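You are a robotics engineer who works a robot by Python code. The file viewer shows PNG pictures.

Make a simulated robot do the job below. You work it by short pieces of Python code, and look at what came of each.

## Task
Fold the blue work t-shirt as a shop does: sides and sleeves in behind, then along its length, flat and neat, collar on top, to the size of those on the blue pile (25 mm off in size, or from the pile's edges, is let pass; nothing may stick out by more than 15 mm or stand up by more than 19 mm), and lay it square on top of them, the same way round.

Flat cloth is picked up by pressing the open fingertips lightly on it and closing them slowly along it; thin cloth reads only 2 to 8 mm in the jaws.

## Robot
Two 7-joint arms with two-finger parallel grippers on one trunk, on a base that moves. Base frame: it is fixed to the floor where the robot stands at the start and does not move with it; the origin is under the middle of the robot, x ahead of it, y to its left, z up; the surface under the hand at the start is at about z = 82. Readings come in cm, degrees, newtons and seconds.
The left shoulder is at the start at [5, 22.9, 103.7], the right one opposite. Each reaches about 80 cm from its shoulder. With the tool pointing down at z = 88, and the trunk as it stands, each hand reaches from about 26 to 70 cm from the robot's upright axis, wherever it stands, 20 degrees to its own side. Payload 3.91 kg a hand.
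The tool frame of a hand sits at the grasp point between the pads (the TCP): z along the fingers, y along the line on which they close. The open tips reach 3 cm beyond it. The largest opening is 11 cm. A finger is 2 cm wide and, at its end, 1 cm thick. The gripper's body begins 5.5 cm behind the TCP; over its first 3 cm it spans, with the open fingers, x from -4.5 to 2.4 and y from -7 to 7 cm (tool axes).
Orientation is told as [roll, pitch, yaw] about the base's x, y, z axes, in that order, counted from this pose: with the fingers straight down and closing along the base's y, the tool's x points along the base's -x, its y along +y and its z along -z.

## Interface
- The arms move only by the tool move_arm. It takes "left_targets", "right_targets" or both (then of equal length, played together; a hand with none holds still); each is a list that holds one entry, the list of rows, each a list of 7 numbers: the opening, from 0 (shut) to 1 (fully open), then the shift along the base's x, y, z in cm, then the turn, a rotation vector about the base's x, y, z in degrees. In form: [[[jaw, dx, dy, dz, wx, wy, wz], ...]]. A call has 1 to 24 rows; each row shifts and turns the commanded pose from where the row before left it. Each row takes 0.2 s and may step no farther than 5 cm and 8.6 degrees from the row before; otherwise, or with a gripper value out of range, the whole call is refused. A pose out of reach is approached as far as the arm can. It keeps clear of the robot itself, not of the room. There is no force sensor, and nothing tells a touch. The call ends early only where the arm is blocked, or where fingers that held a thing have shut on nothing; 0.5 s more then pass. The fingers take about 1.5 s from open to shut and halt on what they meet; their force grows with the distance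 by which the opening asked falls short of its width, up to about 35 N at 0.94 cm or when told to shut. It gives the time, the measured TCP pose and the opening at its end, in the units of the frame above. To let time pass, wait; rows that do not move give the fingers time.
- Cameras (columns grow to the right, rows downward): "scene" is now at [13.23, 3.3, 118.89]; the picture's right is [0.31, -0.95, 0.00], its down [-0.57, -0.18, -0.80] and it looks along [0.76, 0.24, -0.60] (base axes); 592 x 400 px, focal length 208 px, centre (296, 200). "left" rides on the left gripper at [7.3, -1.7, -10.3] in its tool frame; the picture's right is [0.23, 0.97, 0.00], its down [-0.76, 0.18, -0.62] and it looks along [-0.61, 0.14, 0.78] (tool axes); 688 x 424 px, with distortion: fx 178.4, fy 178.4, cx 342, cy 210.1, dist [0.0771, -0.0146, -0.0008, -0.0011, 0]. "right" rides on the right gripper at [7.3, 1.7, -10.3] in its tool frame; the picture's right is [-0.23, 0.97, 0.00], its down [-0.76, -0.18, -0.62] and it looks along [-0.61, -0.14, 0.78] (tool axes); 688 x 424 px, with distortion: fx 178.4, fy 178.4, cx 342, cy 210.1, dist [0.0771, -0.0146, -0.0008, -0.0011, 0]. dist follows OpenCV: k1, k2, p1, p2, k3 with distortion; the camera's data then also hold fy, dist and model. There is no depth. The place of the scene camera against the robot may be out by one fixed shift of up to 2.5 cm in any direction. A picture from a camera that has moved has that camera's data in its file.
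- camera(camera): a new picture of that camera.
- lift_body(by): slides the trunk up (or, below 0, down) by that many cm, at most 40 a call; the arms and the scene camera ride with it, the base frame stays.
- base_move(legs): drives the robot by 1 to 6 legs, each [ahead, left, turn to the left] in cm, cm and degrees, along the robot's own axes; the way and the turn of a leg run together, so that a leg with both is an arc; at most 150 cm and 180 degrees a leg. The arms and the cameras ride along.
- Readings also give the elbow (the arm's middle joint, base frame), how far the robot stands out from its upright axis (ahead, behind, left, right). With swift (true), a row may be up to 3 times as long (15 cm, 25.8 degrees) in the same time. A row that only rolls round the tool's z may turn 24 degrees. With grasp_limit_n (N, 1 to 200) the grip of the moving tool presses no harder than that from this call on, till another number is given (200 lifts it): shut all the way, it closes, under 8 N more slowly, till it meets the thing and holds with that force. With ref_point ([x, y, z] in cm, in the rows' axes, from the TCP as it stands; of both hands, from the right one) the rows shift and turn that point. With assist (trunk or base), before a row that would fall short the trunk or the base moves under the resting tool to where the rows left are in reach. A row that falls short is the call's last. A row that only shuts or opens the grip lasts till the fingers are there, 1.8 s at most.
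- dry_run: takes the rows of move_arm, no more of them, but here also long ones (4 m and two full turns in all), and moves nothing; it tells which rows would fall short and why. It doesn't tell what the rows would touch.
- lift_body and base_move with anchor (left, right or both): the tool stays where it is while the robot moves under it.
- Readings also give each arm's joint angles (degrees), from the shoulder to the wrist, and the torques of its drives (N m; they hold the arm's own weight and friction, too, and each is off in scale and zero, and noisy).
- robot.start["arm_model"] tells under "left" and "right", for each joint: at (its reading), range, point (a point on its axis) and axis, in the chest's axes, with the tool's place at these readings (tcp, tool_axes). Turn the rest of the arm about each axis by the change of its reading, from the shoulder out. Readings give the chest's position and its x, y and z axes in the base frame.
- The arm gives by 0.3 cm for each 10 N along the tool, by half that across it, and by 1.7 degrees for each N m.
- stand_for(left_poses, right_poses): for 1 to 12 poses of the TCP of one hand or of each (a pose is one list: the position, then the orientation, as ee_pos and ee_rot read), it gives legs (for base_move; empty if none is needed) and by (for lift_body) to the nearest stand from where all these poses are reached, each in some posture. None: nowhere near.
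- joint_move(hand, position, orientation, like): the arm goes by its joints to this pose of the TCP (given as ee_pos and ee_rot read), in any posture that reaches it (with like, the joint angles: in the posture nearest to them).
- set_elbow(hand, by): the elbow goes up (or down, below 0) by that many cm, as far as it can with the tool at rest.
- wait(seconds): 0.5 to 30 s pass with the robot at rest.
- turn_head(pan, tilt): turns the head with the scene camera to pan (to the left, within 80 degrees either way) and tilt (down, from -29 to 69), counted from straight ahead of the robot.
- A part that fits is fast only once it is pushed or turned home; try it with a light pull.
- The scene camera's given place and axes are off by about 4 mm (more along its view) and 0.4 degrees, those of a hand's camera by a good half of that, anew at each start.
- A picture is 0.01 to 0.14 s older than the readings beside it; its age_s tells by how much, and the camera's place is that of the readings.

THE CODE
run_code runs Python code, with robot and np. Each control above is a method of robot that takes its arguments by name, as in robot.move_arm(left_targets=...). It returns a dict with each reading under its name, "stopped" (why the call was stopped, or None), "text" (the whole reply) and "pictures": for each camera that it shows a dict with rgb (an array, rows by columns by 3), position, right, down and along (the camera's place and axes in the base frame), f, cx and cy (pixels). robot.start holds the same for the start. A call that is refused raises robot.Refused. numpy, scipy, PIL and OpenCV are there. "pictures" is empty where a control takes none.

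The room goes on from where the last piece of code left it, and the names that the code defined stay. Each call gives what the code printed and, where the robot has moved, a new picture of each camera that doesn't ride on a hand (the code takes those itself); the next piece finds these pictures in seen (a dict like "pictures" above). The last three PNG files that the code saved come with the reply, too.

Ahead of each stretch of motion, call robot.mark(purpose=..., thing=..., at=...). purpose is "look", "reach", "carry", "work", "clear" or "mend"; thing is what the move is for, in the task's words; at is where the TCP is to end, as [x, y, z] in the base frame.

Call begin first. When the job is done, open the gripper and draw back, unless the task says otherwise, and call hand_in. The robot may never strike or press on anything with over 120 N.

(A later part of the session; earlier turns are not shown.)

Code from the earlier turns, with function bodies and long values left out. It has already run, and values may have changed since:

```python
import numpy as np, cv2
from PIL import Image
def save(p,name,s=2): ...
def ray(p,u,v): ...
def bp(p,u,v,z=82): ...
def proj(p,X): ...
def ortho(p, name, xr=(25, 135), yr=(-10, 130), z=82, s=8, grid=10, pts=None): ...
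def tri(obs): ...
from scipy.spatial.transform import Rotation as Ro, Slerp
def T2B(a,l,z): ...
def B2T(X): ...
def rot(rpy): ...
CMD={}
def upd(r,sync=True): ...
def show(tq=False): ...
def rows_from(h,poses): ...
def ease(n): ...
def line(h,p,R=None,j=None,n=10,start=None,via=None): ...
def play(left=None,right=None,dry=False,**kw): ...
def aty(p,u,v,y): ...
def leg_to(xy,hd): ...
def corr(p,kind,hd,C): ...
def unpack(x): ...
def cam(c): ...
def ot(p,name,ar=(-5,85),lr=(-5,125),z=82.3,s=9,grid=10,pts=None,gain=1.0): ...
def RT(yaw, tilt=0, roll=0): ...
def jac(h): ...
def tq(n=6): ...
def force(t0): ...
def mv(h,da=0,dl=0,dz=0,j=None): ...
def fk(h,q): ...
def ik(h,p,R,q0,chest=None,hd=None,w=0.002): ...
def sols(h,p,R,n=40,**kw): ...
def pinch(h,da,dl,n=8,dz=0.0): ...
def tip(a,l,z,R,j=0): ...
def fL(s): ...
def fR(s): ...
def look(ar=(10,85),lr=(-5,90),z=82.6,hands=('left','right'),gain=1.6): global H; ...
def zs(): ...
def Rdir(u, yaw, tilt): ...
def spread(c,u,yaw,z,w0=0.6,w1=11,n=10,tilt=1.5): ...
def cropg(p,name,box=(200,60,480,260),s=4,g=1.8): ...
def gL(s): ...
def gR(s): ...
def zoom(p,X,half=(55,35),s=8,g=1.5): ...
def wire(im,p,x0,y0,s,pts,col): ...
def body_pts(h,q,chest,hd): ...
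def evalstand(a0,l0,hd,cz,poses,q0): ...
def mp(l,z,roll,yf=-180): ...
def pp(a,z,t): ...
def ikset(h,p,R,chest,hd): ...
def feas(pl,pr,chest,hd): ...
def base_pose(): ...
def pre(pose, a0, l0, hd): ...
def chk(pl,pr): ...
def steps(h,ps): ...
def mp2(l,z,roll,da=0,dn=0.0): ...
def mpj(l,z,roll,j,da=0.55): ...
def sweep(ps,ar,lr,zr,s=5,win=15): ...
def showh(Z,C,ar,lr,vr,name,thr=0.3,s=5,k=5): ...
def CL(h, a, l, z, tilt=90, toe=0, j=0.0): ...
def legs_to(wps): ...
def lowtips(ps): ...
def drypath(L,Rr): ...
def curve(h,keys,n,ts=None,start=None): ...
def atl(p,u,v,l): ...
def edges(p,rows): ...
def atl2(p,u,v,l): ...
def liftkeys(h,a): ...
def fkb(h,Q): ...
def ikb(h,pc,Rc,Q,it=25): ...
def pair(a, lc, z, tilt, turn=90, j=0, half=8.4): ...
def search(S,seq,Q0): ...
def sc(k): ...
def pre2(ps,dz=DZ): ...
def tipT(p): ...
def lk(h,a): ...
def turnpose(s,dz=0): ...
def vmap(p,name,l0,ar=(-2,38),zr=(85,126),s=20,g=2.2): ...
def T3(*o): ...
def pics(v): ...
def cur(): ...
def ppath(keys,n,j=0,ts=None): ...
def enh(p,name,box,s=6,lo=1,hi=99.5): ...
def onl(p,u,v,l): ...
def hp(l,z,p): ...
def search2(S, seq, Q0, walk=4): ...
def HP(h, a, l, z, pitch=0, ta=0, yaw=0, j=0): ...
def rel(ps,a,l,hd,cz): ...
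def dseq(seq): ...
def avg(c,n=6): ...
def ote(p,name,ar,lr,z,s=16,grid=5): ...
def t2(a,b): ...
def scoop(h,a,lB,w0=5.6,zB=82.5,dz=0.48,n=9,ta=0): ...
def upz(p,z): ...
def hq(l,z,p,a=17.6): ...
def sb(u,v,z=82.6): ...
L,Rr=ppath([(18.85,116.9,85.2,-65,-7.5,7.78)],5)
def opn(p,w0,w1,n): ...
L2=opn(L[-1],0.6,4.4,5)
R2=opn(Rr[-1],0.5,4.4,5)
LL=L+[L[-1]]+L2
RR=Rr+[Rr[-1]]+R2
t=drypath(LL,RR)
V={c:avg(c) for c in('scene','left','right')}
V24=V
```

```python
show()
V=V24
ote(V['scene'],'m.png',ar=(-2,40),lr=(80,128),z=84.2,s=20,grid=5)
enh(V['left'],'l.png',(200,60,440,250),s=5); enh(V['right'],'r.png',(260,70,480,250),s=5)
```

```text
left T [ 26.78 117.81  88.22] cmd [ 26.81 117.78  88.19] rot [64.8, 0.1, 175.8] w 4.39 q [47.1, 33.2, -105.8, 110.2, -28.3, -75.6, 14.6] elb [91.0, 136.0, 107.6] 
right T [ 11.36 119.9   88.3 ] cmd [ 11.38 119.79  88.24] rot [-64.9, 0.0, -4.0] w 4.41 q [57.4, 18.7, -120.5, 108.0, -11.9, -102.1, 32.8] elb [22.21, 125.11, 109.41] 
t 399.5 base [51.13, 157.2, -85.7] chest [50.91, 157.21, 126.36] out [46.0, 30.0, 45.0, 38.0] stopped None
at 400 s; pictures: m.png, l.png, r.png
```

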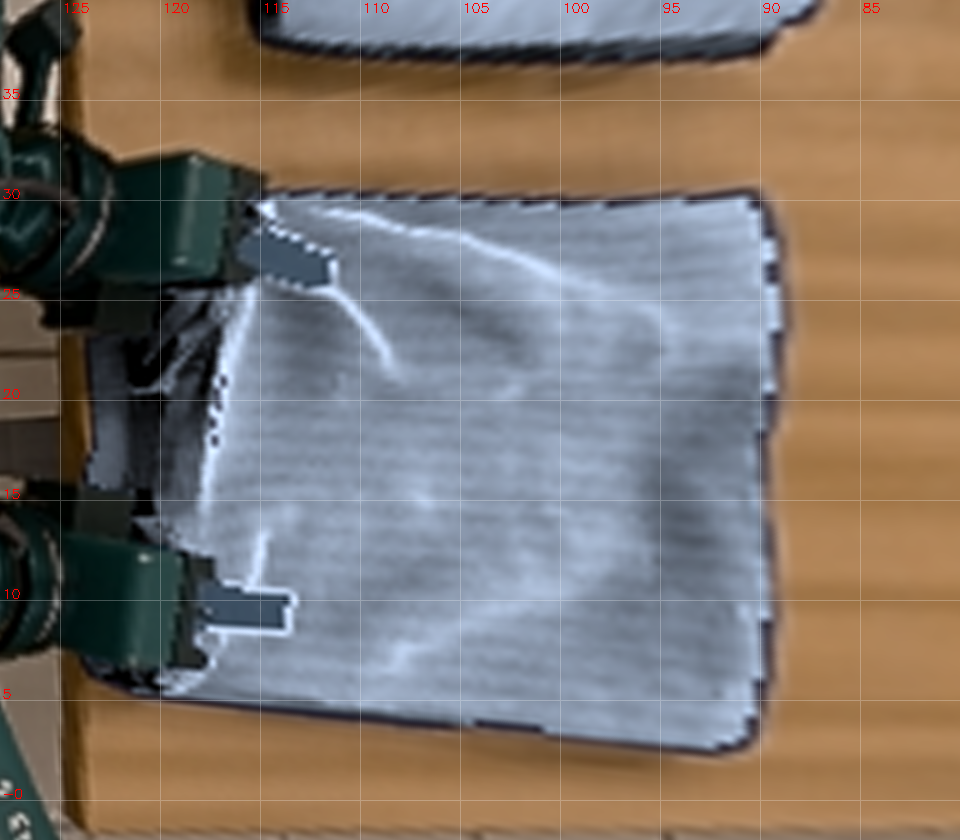

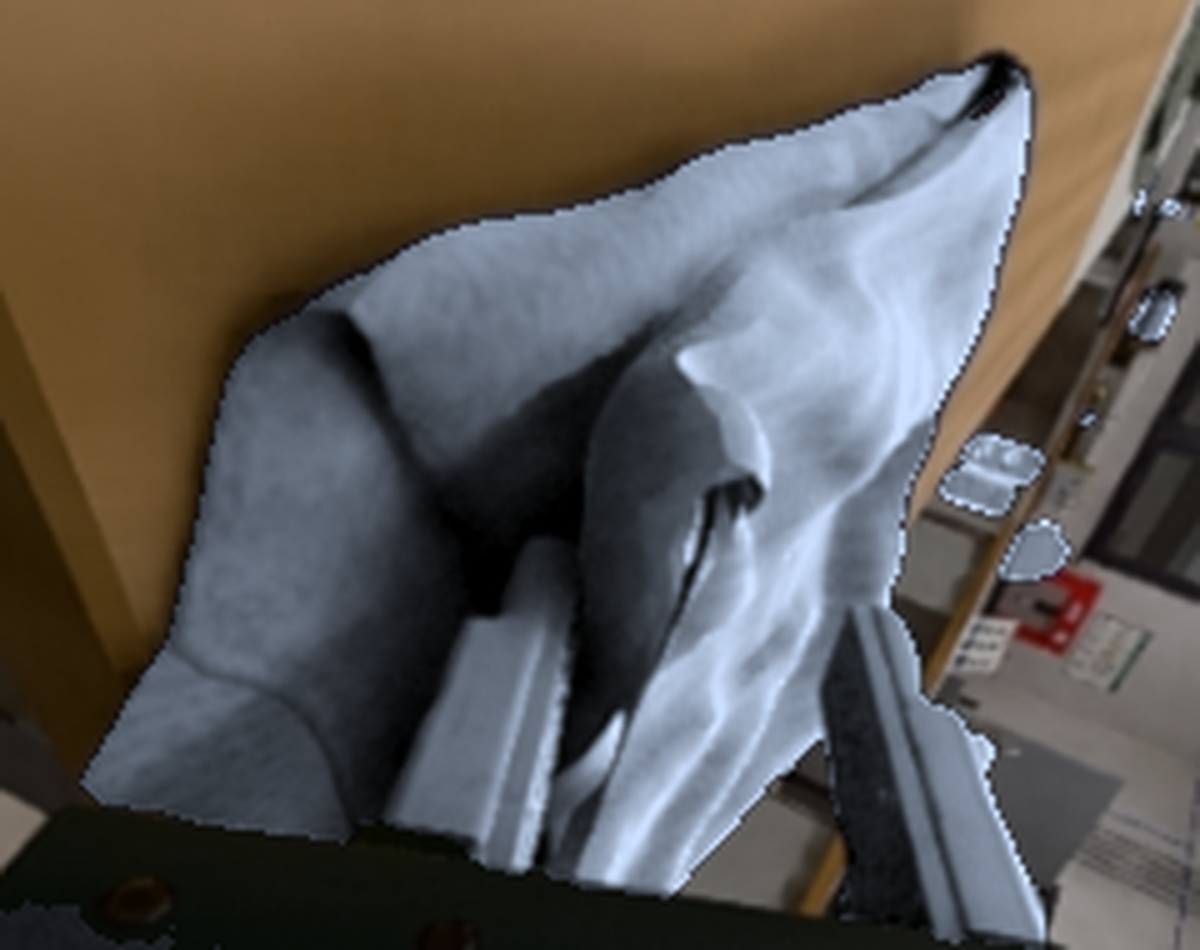

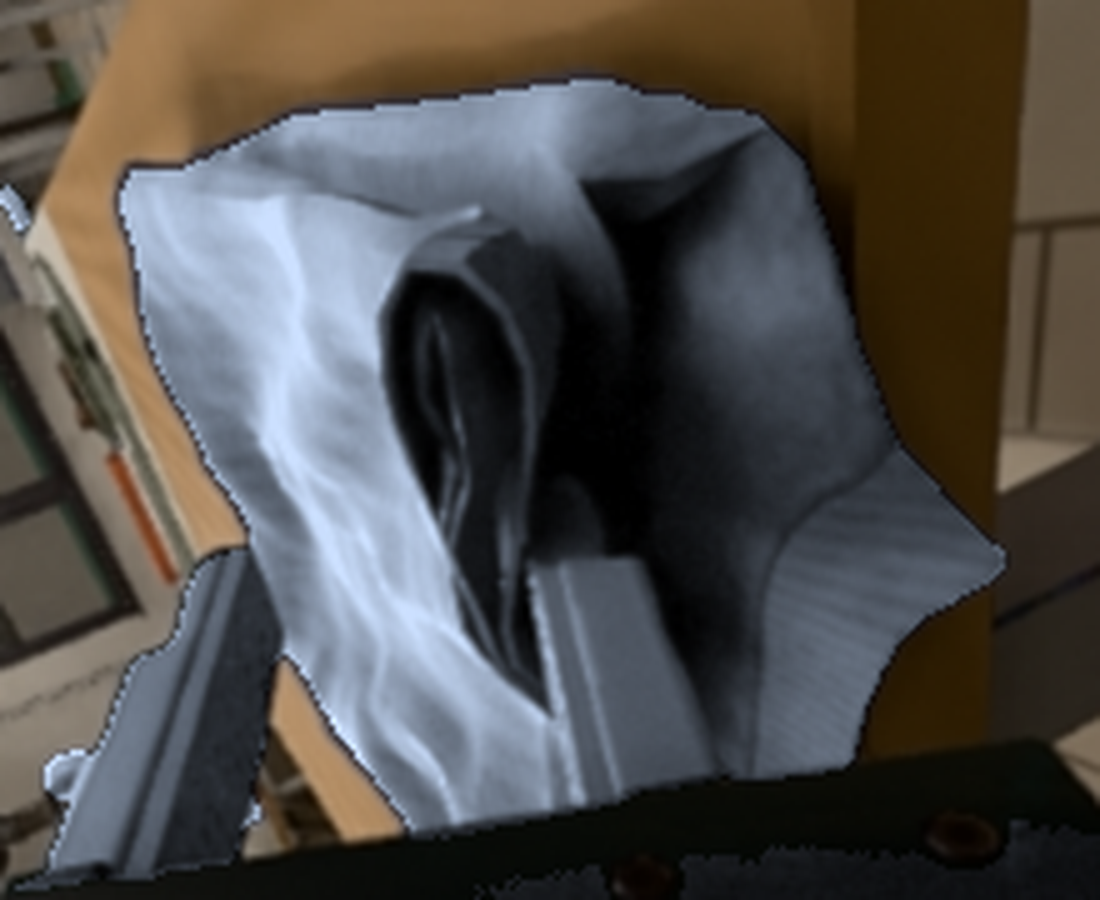

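```python
print(cur().round(2))
c=cur()
L,Rr=ppath([(c[0]+.3,c[1]+3.2,c[2]+0.5,-62,-7,7.9),(c[0]+.5,c[1]+6.2,c[2]+2.2,-52,-5,8.2),(c[0]+.3,c[1]+6.0,c[2]+5.5,-38,-4,8.4)],10,j=0.4)
print(steps('left',L),steps('right',Rr)); t=drypath(L,Rr); print(t)
if t.startswith('every'):
    robot.mark(purpose='clear',thing='blue work t-shirt: let the hem go',at=[float(x) for x in L[-1][0]])
    r=play(L,Rr); show()
    V={c:avg(c) for c in('scene','left','right')}; V25=V
    enh(V['scene'],'e.png',(255,170,365,285),s=9)
    enh(V['left'],'l.png',(200,30,480,280),s=4); enh(V['right'],'r.png',(220,30,500,280),s=4)
```

```text
[ 18.74 116.09  86.94 -65.    -7.42   7.78]
(np.float64(1.63), np.float64(4.45)) (np.float64(1.45), np.float64(4.45))
every row is in reach
left T [ 27.49 123.39  94.88] cmd [ 27.55 123.35  94.81] rot [38.1, 0.1, 179.4] w 4.39 q [53.6, 36.4, -93.3, 131.0, 13.5, -90.7, -0.5] elb [92.61, 134.5, 110.7] 
right T [ 10.73 124.61  94.83] cmd [ 10.79 124.52  94.81] rot [-38.3, 0.0, -0.5] w 4.41 q [64.0, 28.7, -105.4, 130.5, 18.8, -99.3, 20.2] elb [17.41, 124.41, 113.49] 
t 402.1 base [51.13, 157.2, -85.7] chest [50.93, 157.22, 126.24] out [41.0, 30.0, 46.0, 42.0] stopped None
at 402 s; pictures: scene, e.png, l.png, r.png
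```

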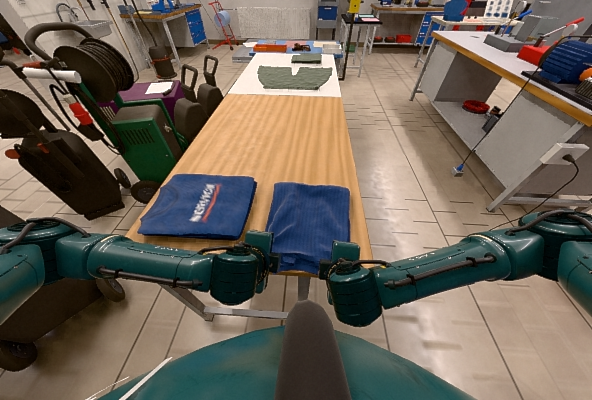

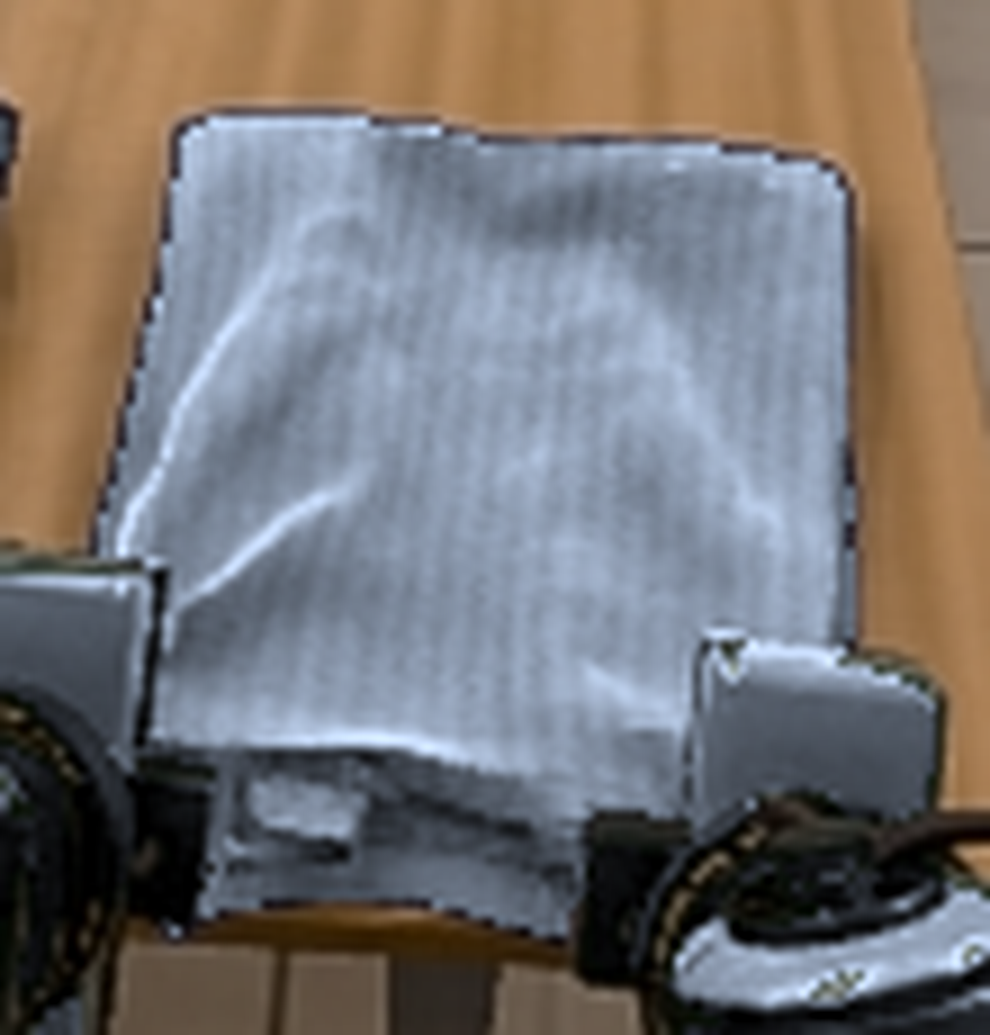

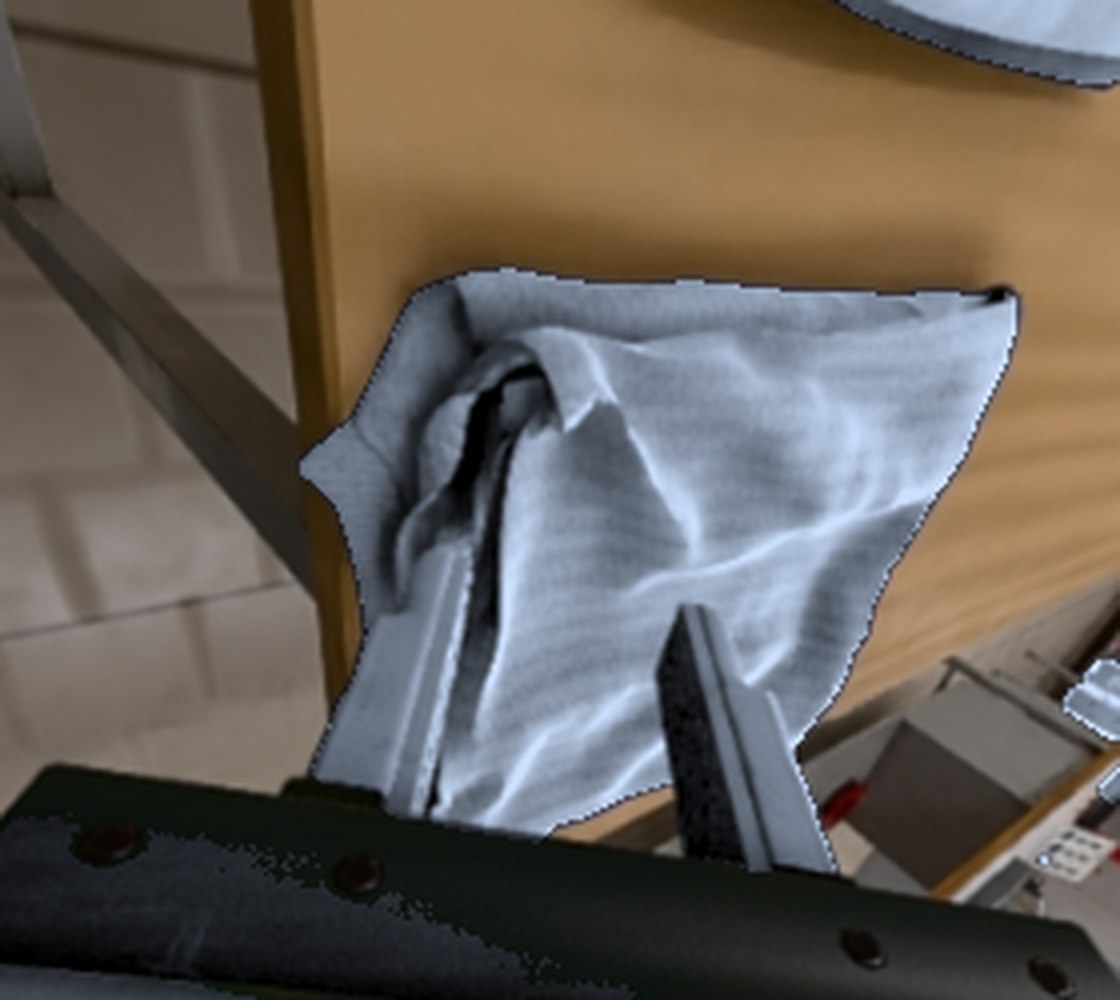

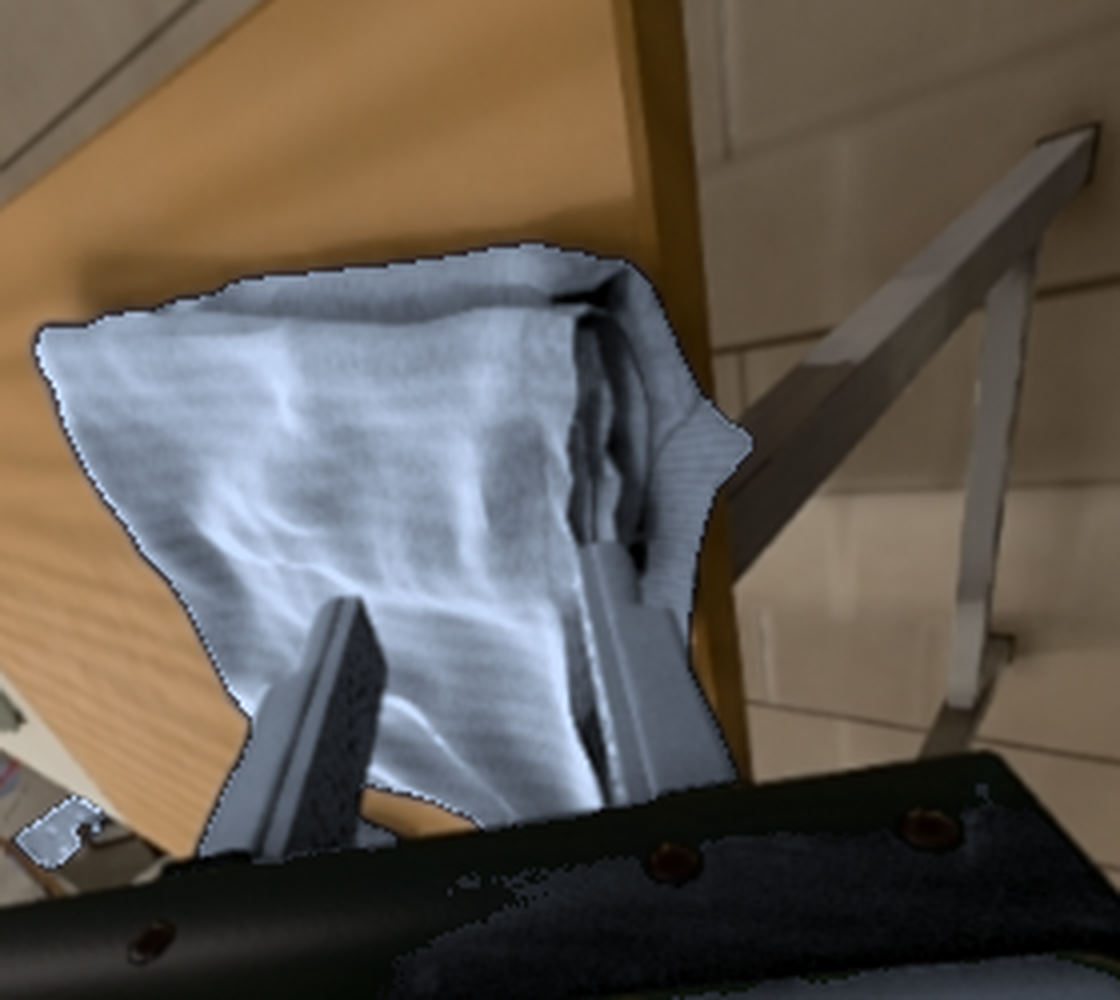

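```python
V=V25
a=ote(V['left'],None,(14,36),(104,126),84.3,s=36,grid=2)
b=ote(V['right'],None,(1,23),(104,126),84.3,s=36,grid=2)
Image.fromarray(np.hstack([a,b])).save('m.png')
cropg(V['left'],'l.png',box=(270,85,380,195),s=9,g=2.4)
ote(V['scene'],'s.png',ar=(-2,40),lr=(80,128),z=84.0,s=20,grid=5)
for c in V: print(c,B2T(np.array(V[c]['position'])).round(1))
```

```text
scene [ 18.5 147.3 139. ]
left [ 35.6 130.4 101.8]
right [  4.2 133.5 101.4]
at 402 s; pictures: m.png, l.png, s.png
```

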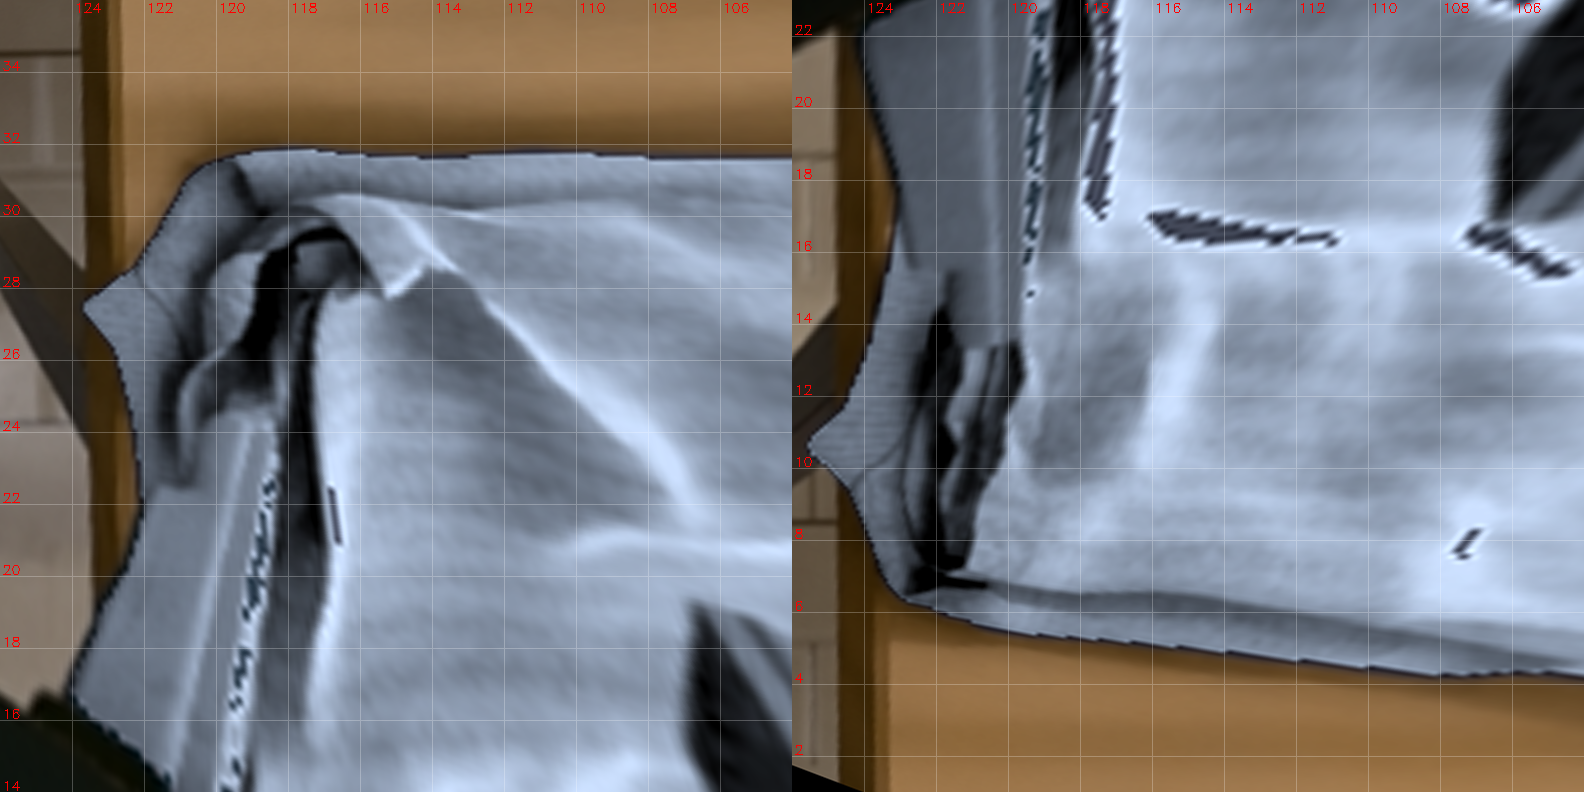

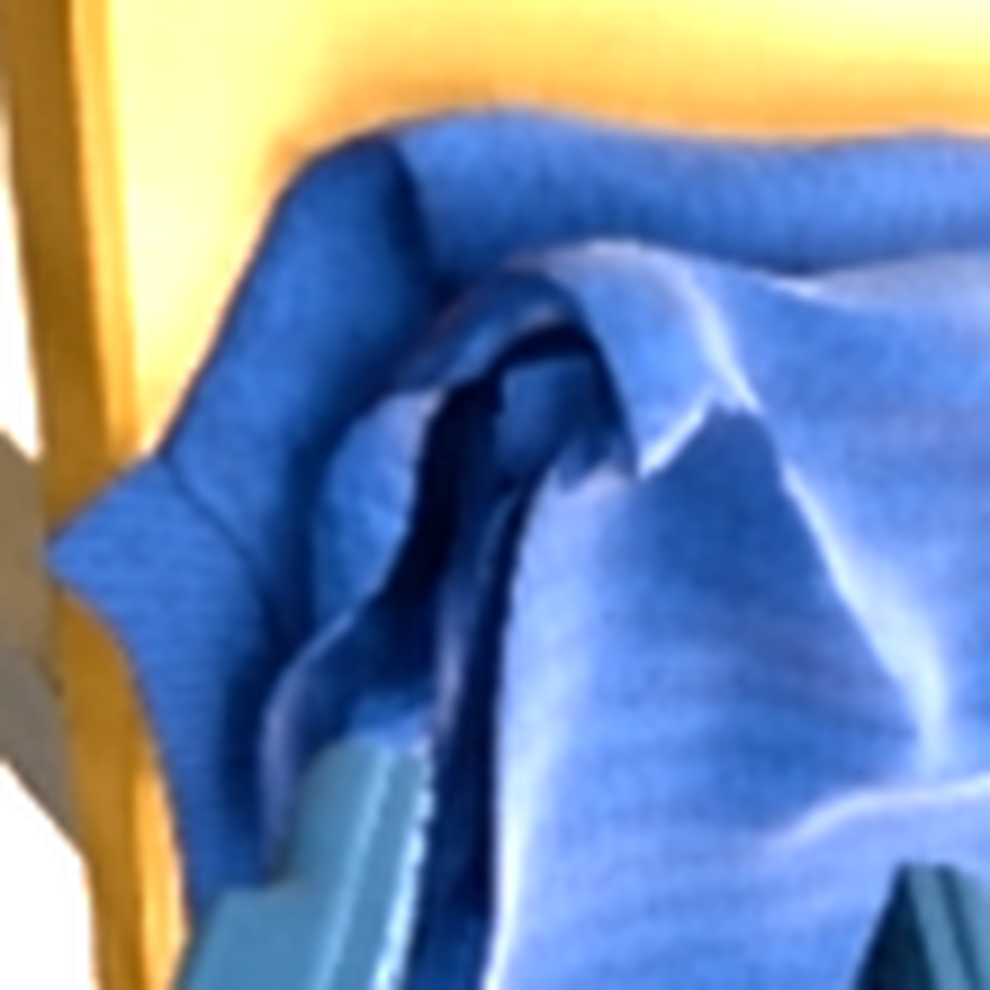

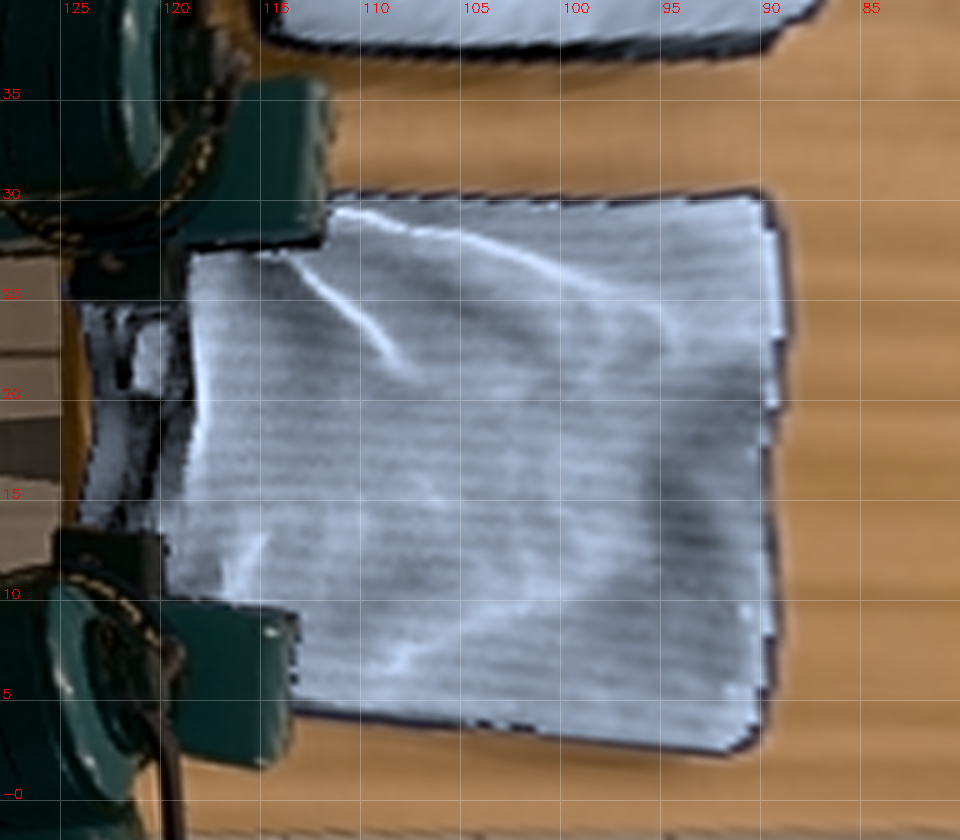

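```python
V=V25
for c in('left','right'):
    q=dict(V[c]); q['rgb']=np.clip(q['rgb']*1.5,0,255); save(q,c[0]+'.png')
zz,ss=sweep([V['left'],V['right']],(2,33),(86,124),(82.2,88),s=5,win=21)
np.set_printoptions(linewidth=220,precision=1,suppress=True)
print('l:',np.arange(124,86,-1/5)[5::10])
for i,a_ in list(enumerate(np.arange(33,2,-1/5)))[5::10]:
    print('%5.1f'%a_,' '.join(('%5.1f'%(z-82.1) if s>0.45 else '    .') for z,s in zip(zz[i,5::10],ss[i,5::10])))
```

```text
l: [123. 121. 119. 117. 115. 113. 111. 109. 107. 105. 103. 101.  99.  97.  95.  93.  91.  89.  87.]
 32.0     .     .     .     .     .     .     .     .     .   1.2   1.0   0.1   2.1     .     .     .     .     .     .
 30.0     .     .     .     .     .     .     .     .     .     .     .     .     .     .     .     .     .     .     .
 28.0     .     .     .     .     .     .     .     .     .     .     .     .     .     .     .     .     .     .     .
 26.0     .     .     .     .     .     .   3.0   3.0     .     .     .     .     .     .     .     .     .     .   4.0
 24.0     .     .     .     .     .     .   3.0   2.8     .     .     .     .     .     .     .     .   4.3   4.0   4.0
 22.0     .     .     .     .     .     .     .     .     .     .     .     .     .     .     .   4.6   4.2   4.0   4.0
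 20.0     .     .     .     .     .     .     .     .     .     .     .     .     .     .   1.9   4.9   3.9   3.4   3.0
 18.0     .     .     .     .     .     .   2.2   2.4     .     .     .     .     .   1.8   1.9     .   3.7   3.6   3.1
 16.0     .     .     .     .     .     .     .     .     .     .     .     .     .     .   1.9     .   3.9   4.9     .
 14.0     .     .     .     .     .     .     .     .     .     .     .     .     .     .     .     .   4.3     .     .
 12.0     .     .     .     .     .     .     .     .     .     .     .     .     .   2.5     .     .   4.5   3.4   3.3
 10.0     .     .     .     .     .     .     .     .     .     .     .     .     .     .     .   4.6   4.5   4.3   4.3
  8.0     .     .     .     .     .     .     .     .     .     .     .     .     .     .     .     .   4.0   4.2   4.3
  6.0     .     .     .     .     .     .     .     .     .     .     .     .     .     .     .     .     .     .   3.6
  4.0     .     .     .     .     .     .     .     .   1.5   1.5     .     .     .     .     .     .     .   4.9   4.9
at 402 s; pictures: l.png, r.png
```

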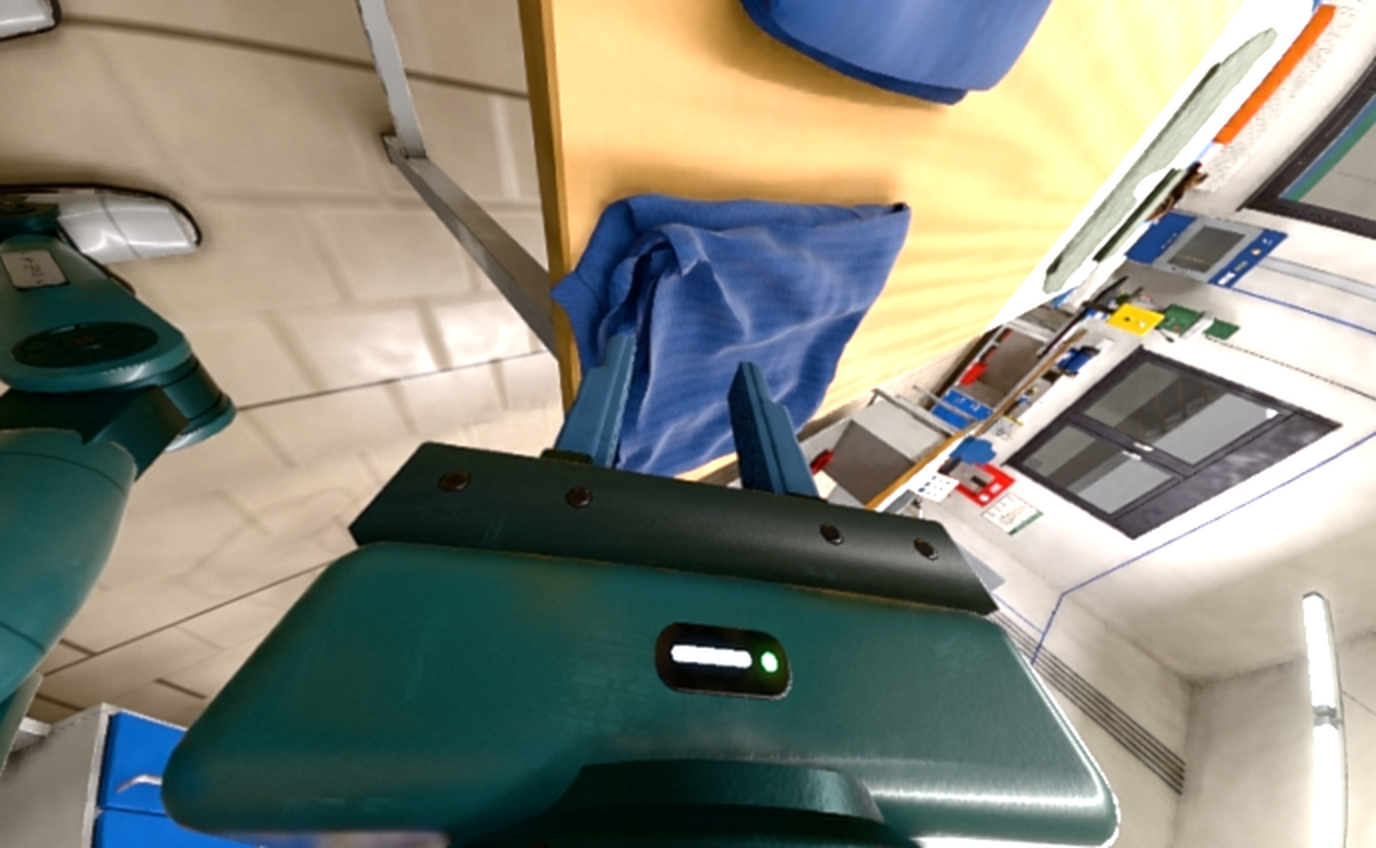

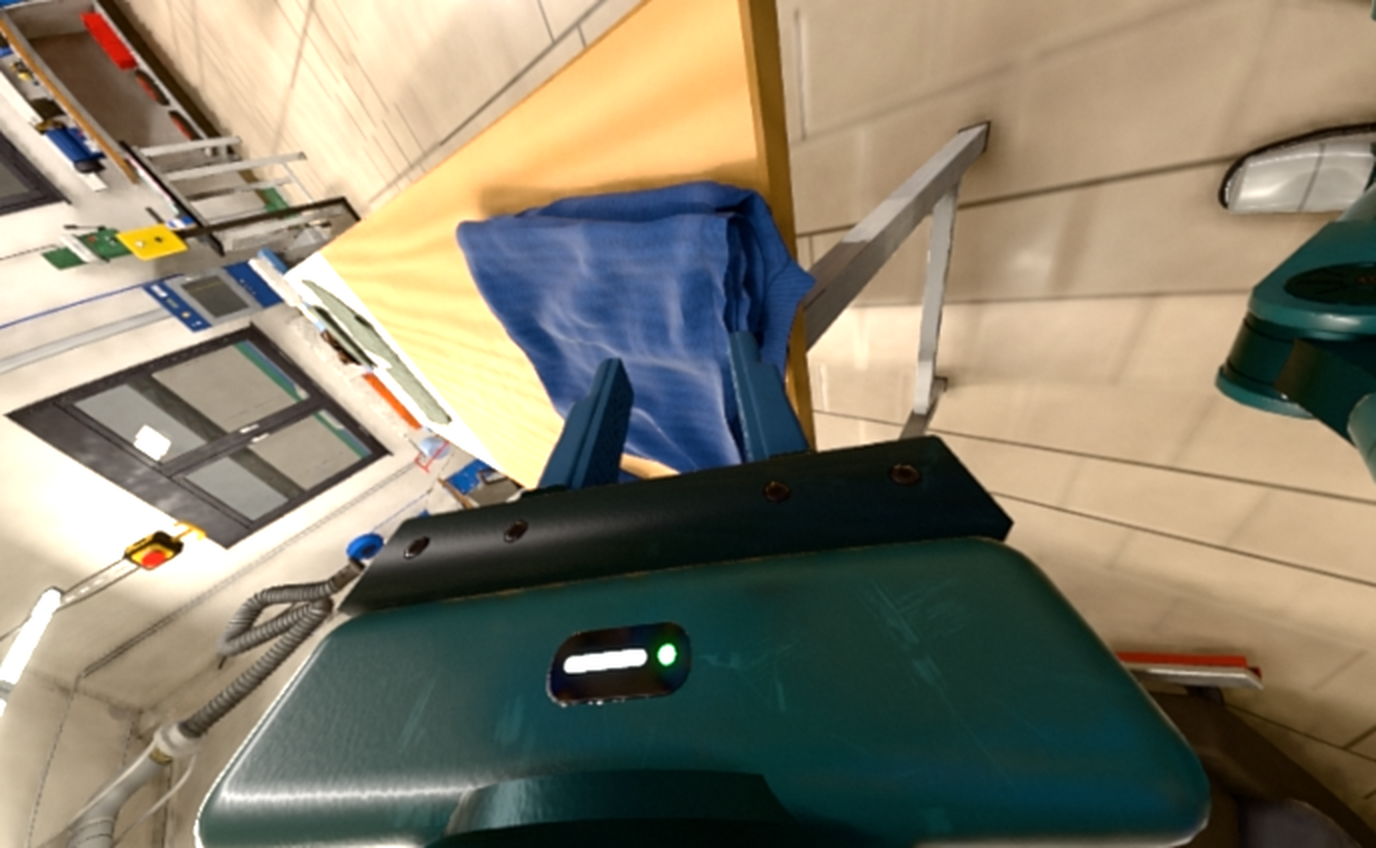

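```python
def sil(p,z,As,lr=(70,110)):
    im=ot(p,None,ar=(0,36),lr=lr,z=z,s=10,grid=0).astype(float); b=(im[...,2]>im[...,0]*1.05)
    out=[]
    for a_ in As:
        row=b[int((36-a_)*10)]; idx=np.where(row)[0]
        out.append(lr[1]-idx.max()/10 if len(idx) else np.nan)
    return np.array(out)
As=[6,10,14,18,22,26,29]
for z in(84,85,86):
    print(z,{c:sil(V[c],z,As).round(1).tolist() for c in V})
for z in(84,85,86):
    print('V24',z,{c:sil(V24[c],z,As,(40,110)).round(1).tolist() for c in('left','right')})
```

```text
84 {'scene': [89.6, 89.4, 89.7, 89.7, 89.1, 88.9, 89.5], 'left': [84.0, 84.8, 85.9, 85.9, 85.0, 85.3, 86.1], 'right': [86.2, 83.9, 84.5, 85.9, 85.5, 84.7, 85.3]}
85 {'scene': [90.7, 90.4, 90.7, 90.7, 90.1, 90.0, 90.6], 'left': [87.1, 87.2, 87.9, 88.7, 87.8, 87.7, 88.3], 'right': [88.9, 86.7, 87.3, 88.7, 88.1, 87.3, 87.4]}
86 {'scene': [91.8, 91.4, 91.7, 91.8, 91.2, 91.1, 91.7], 'left': [90.5, 89.3, 89.8, 91.1, 90.6, 90.1, 90.6], 'right': [91.6, 89.5, 90.0, 91.5, 90.7, 90.8, 88.5]}
V24 84 {'left': [71.9, 75.7, 75.4, 71.9, 73.4, 75.7, 80.1], 'right': [76.6, 66.7, 65.0, 69.0, 76.5, 66.2, 55.7]}
V24 85 {'left': [52.6, 79.4, 83.3, 83.2, 79.1, 82.6, 85.3], 'right': [85.1, 75.9, 77.5, 83.6, 79.0, 65.2, 55.4]}
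V24 86 {'left': [52.4, 62.5, 73.8, 90.7, 89.8, 88.9, 90.7], 'right': [93.5, 85.6, 88.6, 91.5, 78.2, 65.1, 55.6]}
at 402 s; pictures: none, as the robot has not moved
```

```python
def NP(h,a,l,z,w,pitch=0,yaw=0,ta=0):  # natural posture: jaws close along a, camera on my side; pitch: fingers toward -l
    R=rot([0,0,3.4-90+yaw])*rot([ta,0,0])*rot([0,-pitch,0]); return tip(a,l,z,R,w/11)
PAT={'left':(25.3,90.7),'right':(9.0,91.4)}
def patpath(h):
    a,l=PAT[h]; s=1 if h=='left' else -1
    k1=HP(h,a+s*2.2,l+16,93.5,25,0,s*40,0.55)
    return curve(h,[k1,NP(h,a,l+2,90.5,7,8,-2.5),NP(h,a,l,86.5,7,5,-2.5)],19,ts=[0,.42,.85,1])+[NP(h,a,l,z,7,5,-2.5) for z in(85.2,84.3,83.7,83.3,83.3)]
L=patpath('left'); Rr=patpath('right')
print(steps('left',L),steps('right',Rr)); print(drypath(L,Rr)); chk(L,Rr)
print([tipT(p).round(1).tolist() for p in L[::2]])
```

```text
(np.float64(2.58), np.float64(8.0)) (np.float64(2.59), np.float64(8.67))
left hand would fall short: row 15, 16, 17, 18, 19, 20, 21, 22, 23, 24 (row 15: the arm is stretched; short by 1.7 cm and 7.0 degrees; no clear posture reaches the last pose from here; it does with the base 10.0 cm ahead and 0.0 to the left and the trunk moved by -15.0; with assist the robot looks for a place from which the rows are in reach)
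right hand would fall short: row 16, 17, 18, 19, 20, 21, 22, 23, 24 (row 16: the arm is stretched; short by 0.8 cm and 1.0 degrees; no clear posture reaches the last pose from here; it does with the base 10.0 cm ahead and 0.0 to the left; with assist the robot looks for a place from which the rows are in reach)
arm gap [6, 5, 2, 0, 1, 0, 0, 2, 3, 3, 4, 4]
[[27.5, 120.4, 92.6], [27.7, 117.4, 93.1], [27.7, 113.7, 93.4], [27.6, 109.5, 93.5], [27.4, 105.0, 93.5], [26.6, 100.2, 92.9], [25.8, 95.8, 91.9], [25.3, 92.9, 90.7], [25.3, 91.4, 88.7], [25.3, 90.7, 86.5], [25.3, 90.7, 84.3], [25.3, 90.7, 83.3]]
at 402 s; pictures: scene
```

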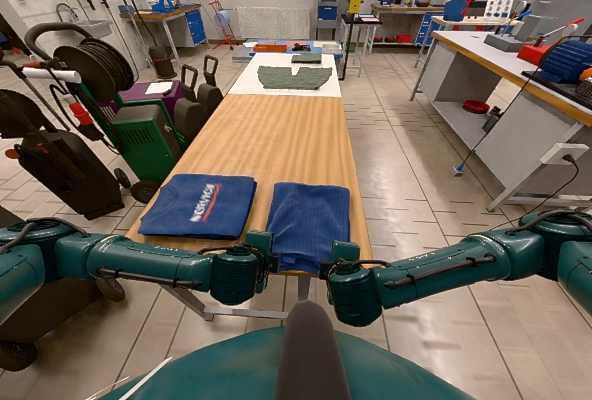

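```python
def patpath(h,pt,w=7,n=19):
    a,l=PAT[h]; s=1 if h=='left' else -1
    k1=HP(h,a+s*3.2,l+16,93.5,36,0,0,0.5); k1=(k1[0],Slerp([0,1],Ro.concatenate([CMD[h][1],NP(h,a,l,90,w,pt,-2.5)[1]]))(0.48),0.5); k1=tip(a+s*3.2,l+16,93.5,k1[1],0.5)
    return curve(h,[k1,NP(h,a,l+2,90.5,w,pt,-2.5),NP(h,a,l,86.8,w,pt,-2.5)],n,ts=[0,.42,.85,1])+[NP(h,a,l,z+np.sin(np.radians(pt))*0.7,w,pt,-2.5) for z in(85.2,84.3,83.7,83.3,83.3)]
for pt in(22,30,36):
    L=patpath('left',pt); Rr=patpath('right',pt)
    print(pt,steps('left',L),steps('right',Rr)); print(drypath(L,Rr)[:400]); chk(L,Rr)
```

```text
22 (np.float64(2.6), np.float64(7.35)) (np.float64(2.6), np.float64(7.14))
left hand would fall short: row 20, 22 (row 20: joint 4 at its end (1 is at the shoulder); short by 1.4 cm and 0.0 degrees; the last pose is in reach with the trunk moved by -5.0 cm; with assist the robot looks for a place from which the rows are in reach)
arm gap [8, 9, 8, 8, 6, 3, 1, 1, 1, 1, 2, 2]
30 (np.float64(2.57), np.float64(7.28)) (np.float64(2.57), np.float64(7.08))
every row is in reach
arm gap [8, 9, 9, 8, 6, 3, 1, 1, 1, 1, 1, 1]
36 (np.float64(2.55), np.float64(7.25)) (np.float64(2.56), np.float64(7.06))
every row is in reach
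arm gap [9, 9, 9, 9, 7, 4, 2, 1, 1, 1, 1, 1]
at 402 s; pictures: scene
```

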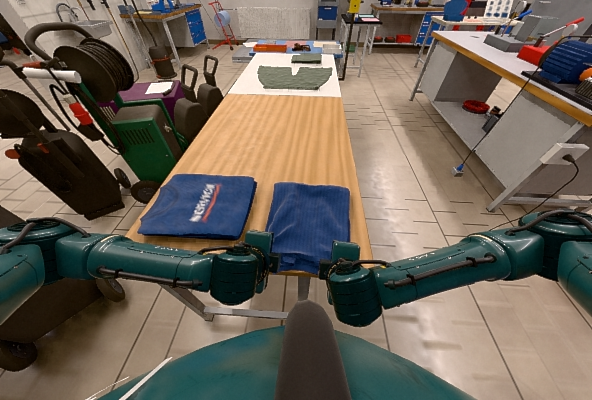

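```python
PAT={'left':(25.3,90.2),'right':(9.0,90.9)}
L=patpath('left',31); Rr=patpath('right',31)
t=drypath(L,Rr); print(t)
if t.startswith('every'):
    robot.mark(purpose='work',thing='blue work t-shirt: press the fold flat',at=[float(x) for x in L[-1][0]])
    r=play(L,Rr); show()
    V={c:avg(c) for c in('scene','left','right')}; V26=V
    cropg(V['left'],'l.png',box=(200,40,500,260),s=4,g=1.6); cropg(V['right'],'r.png',box=(200,40,500,260),s=4,g=1.6)
```

```text
every row is in reach
left T [25.2 91.9 86.4] cmd [25.4 91.7 86.2] rot [0.3, -31.0, -89.4] w 6.8 q [59.5, -6.2, -57.5, 23.7, 30.1, -47.4, 31.0] elb [71.3, 126.8, 111.69] 
right T [ 9.  92.5 86.4] cmd [ 9.1 92.4 86.2] rot [-0.1, -31.1, -88.8] w 6.91 q [59.1, 5.6, -71.0, 39.6, 35.9, -52.2, 46.5] elb [29.52, 123.4, 111.01] 
t 407.5 base [51.13, 157.2, -85.7] chest [50.94, 157.27, 126.33] out [70.0, 30.0, 30.0, 31.0] stopped None
at 408 s; pictures: scene, l.png, r.png
```

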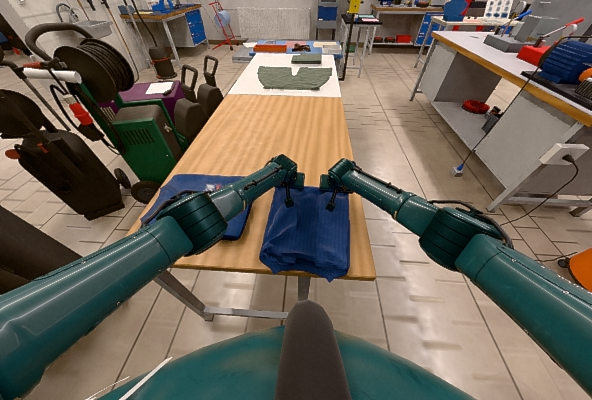

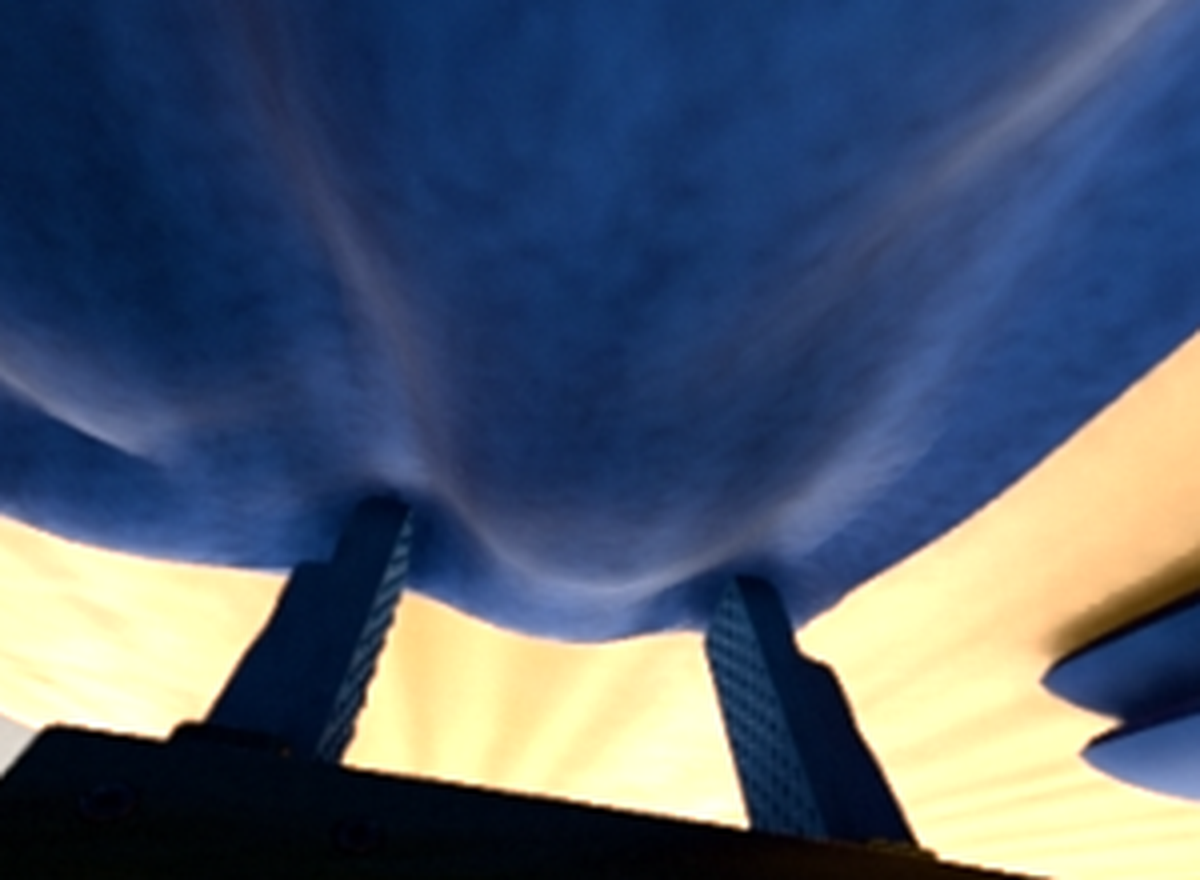

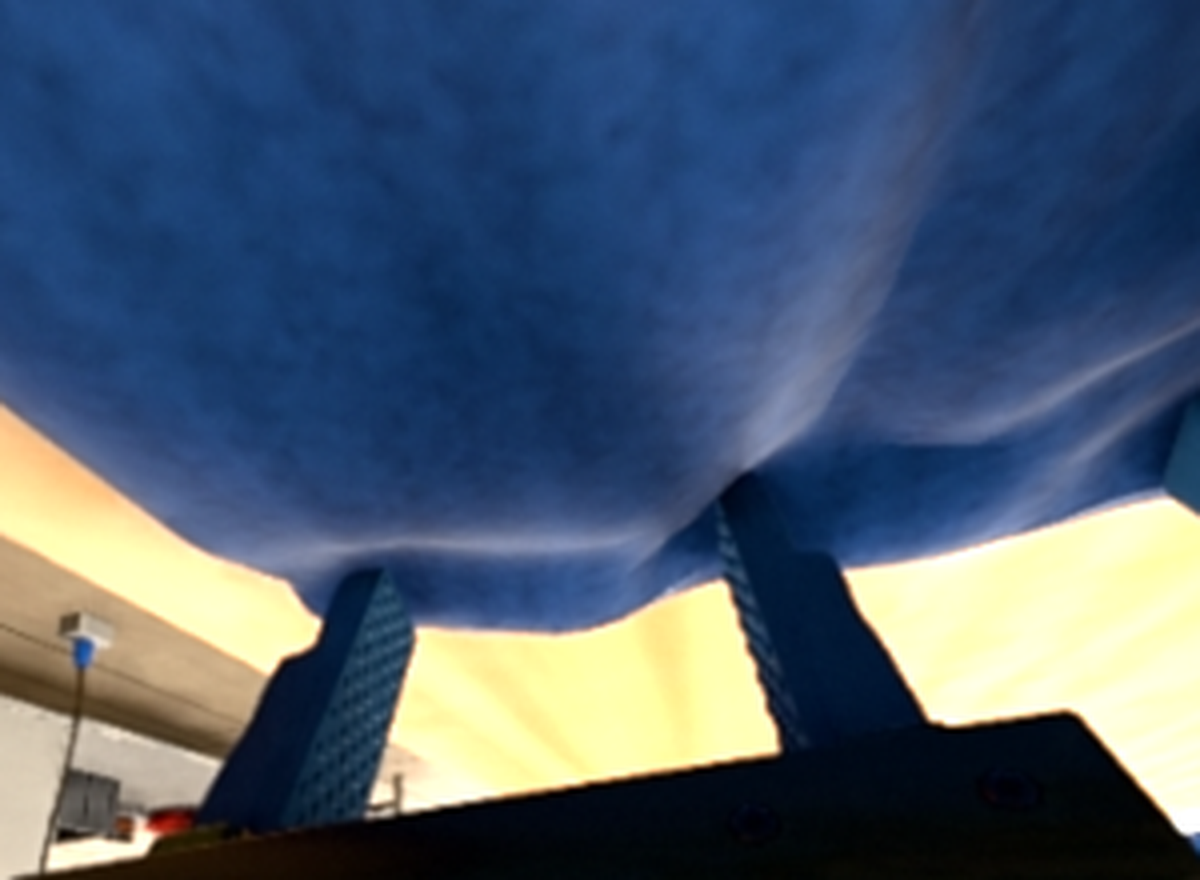

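```python
enh(V['scene'],'e.png',(250,205,360,290),s=11)
ote(V['scene'],'s.png',ar=(-2,36),lr=(96,128),z=84.6,s=26,grid=2)
```

```text
at 408 s; pictures: e.png, s.png
```

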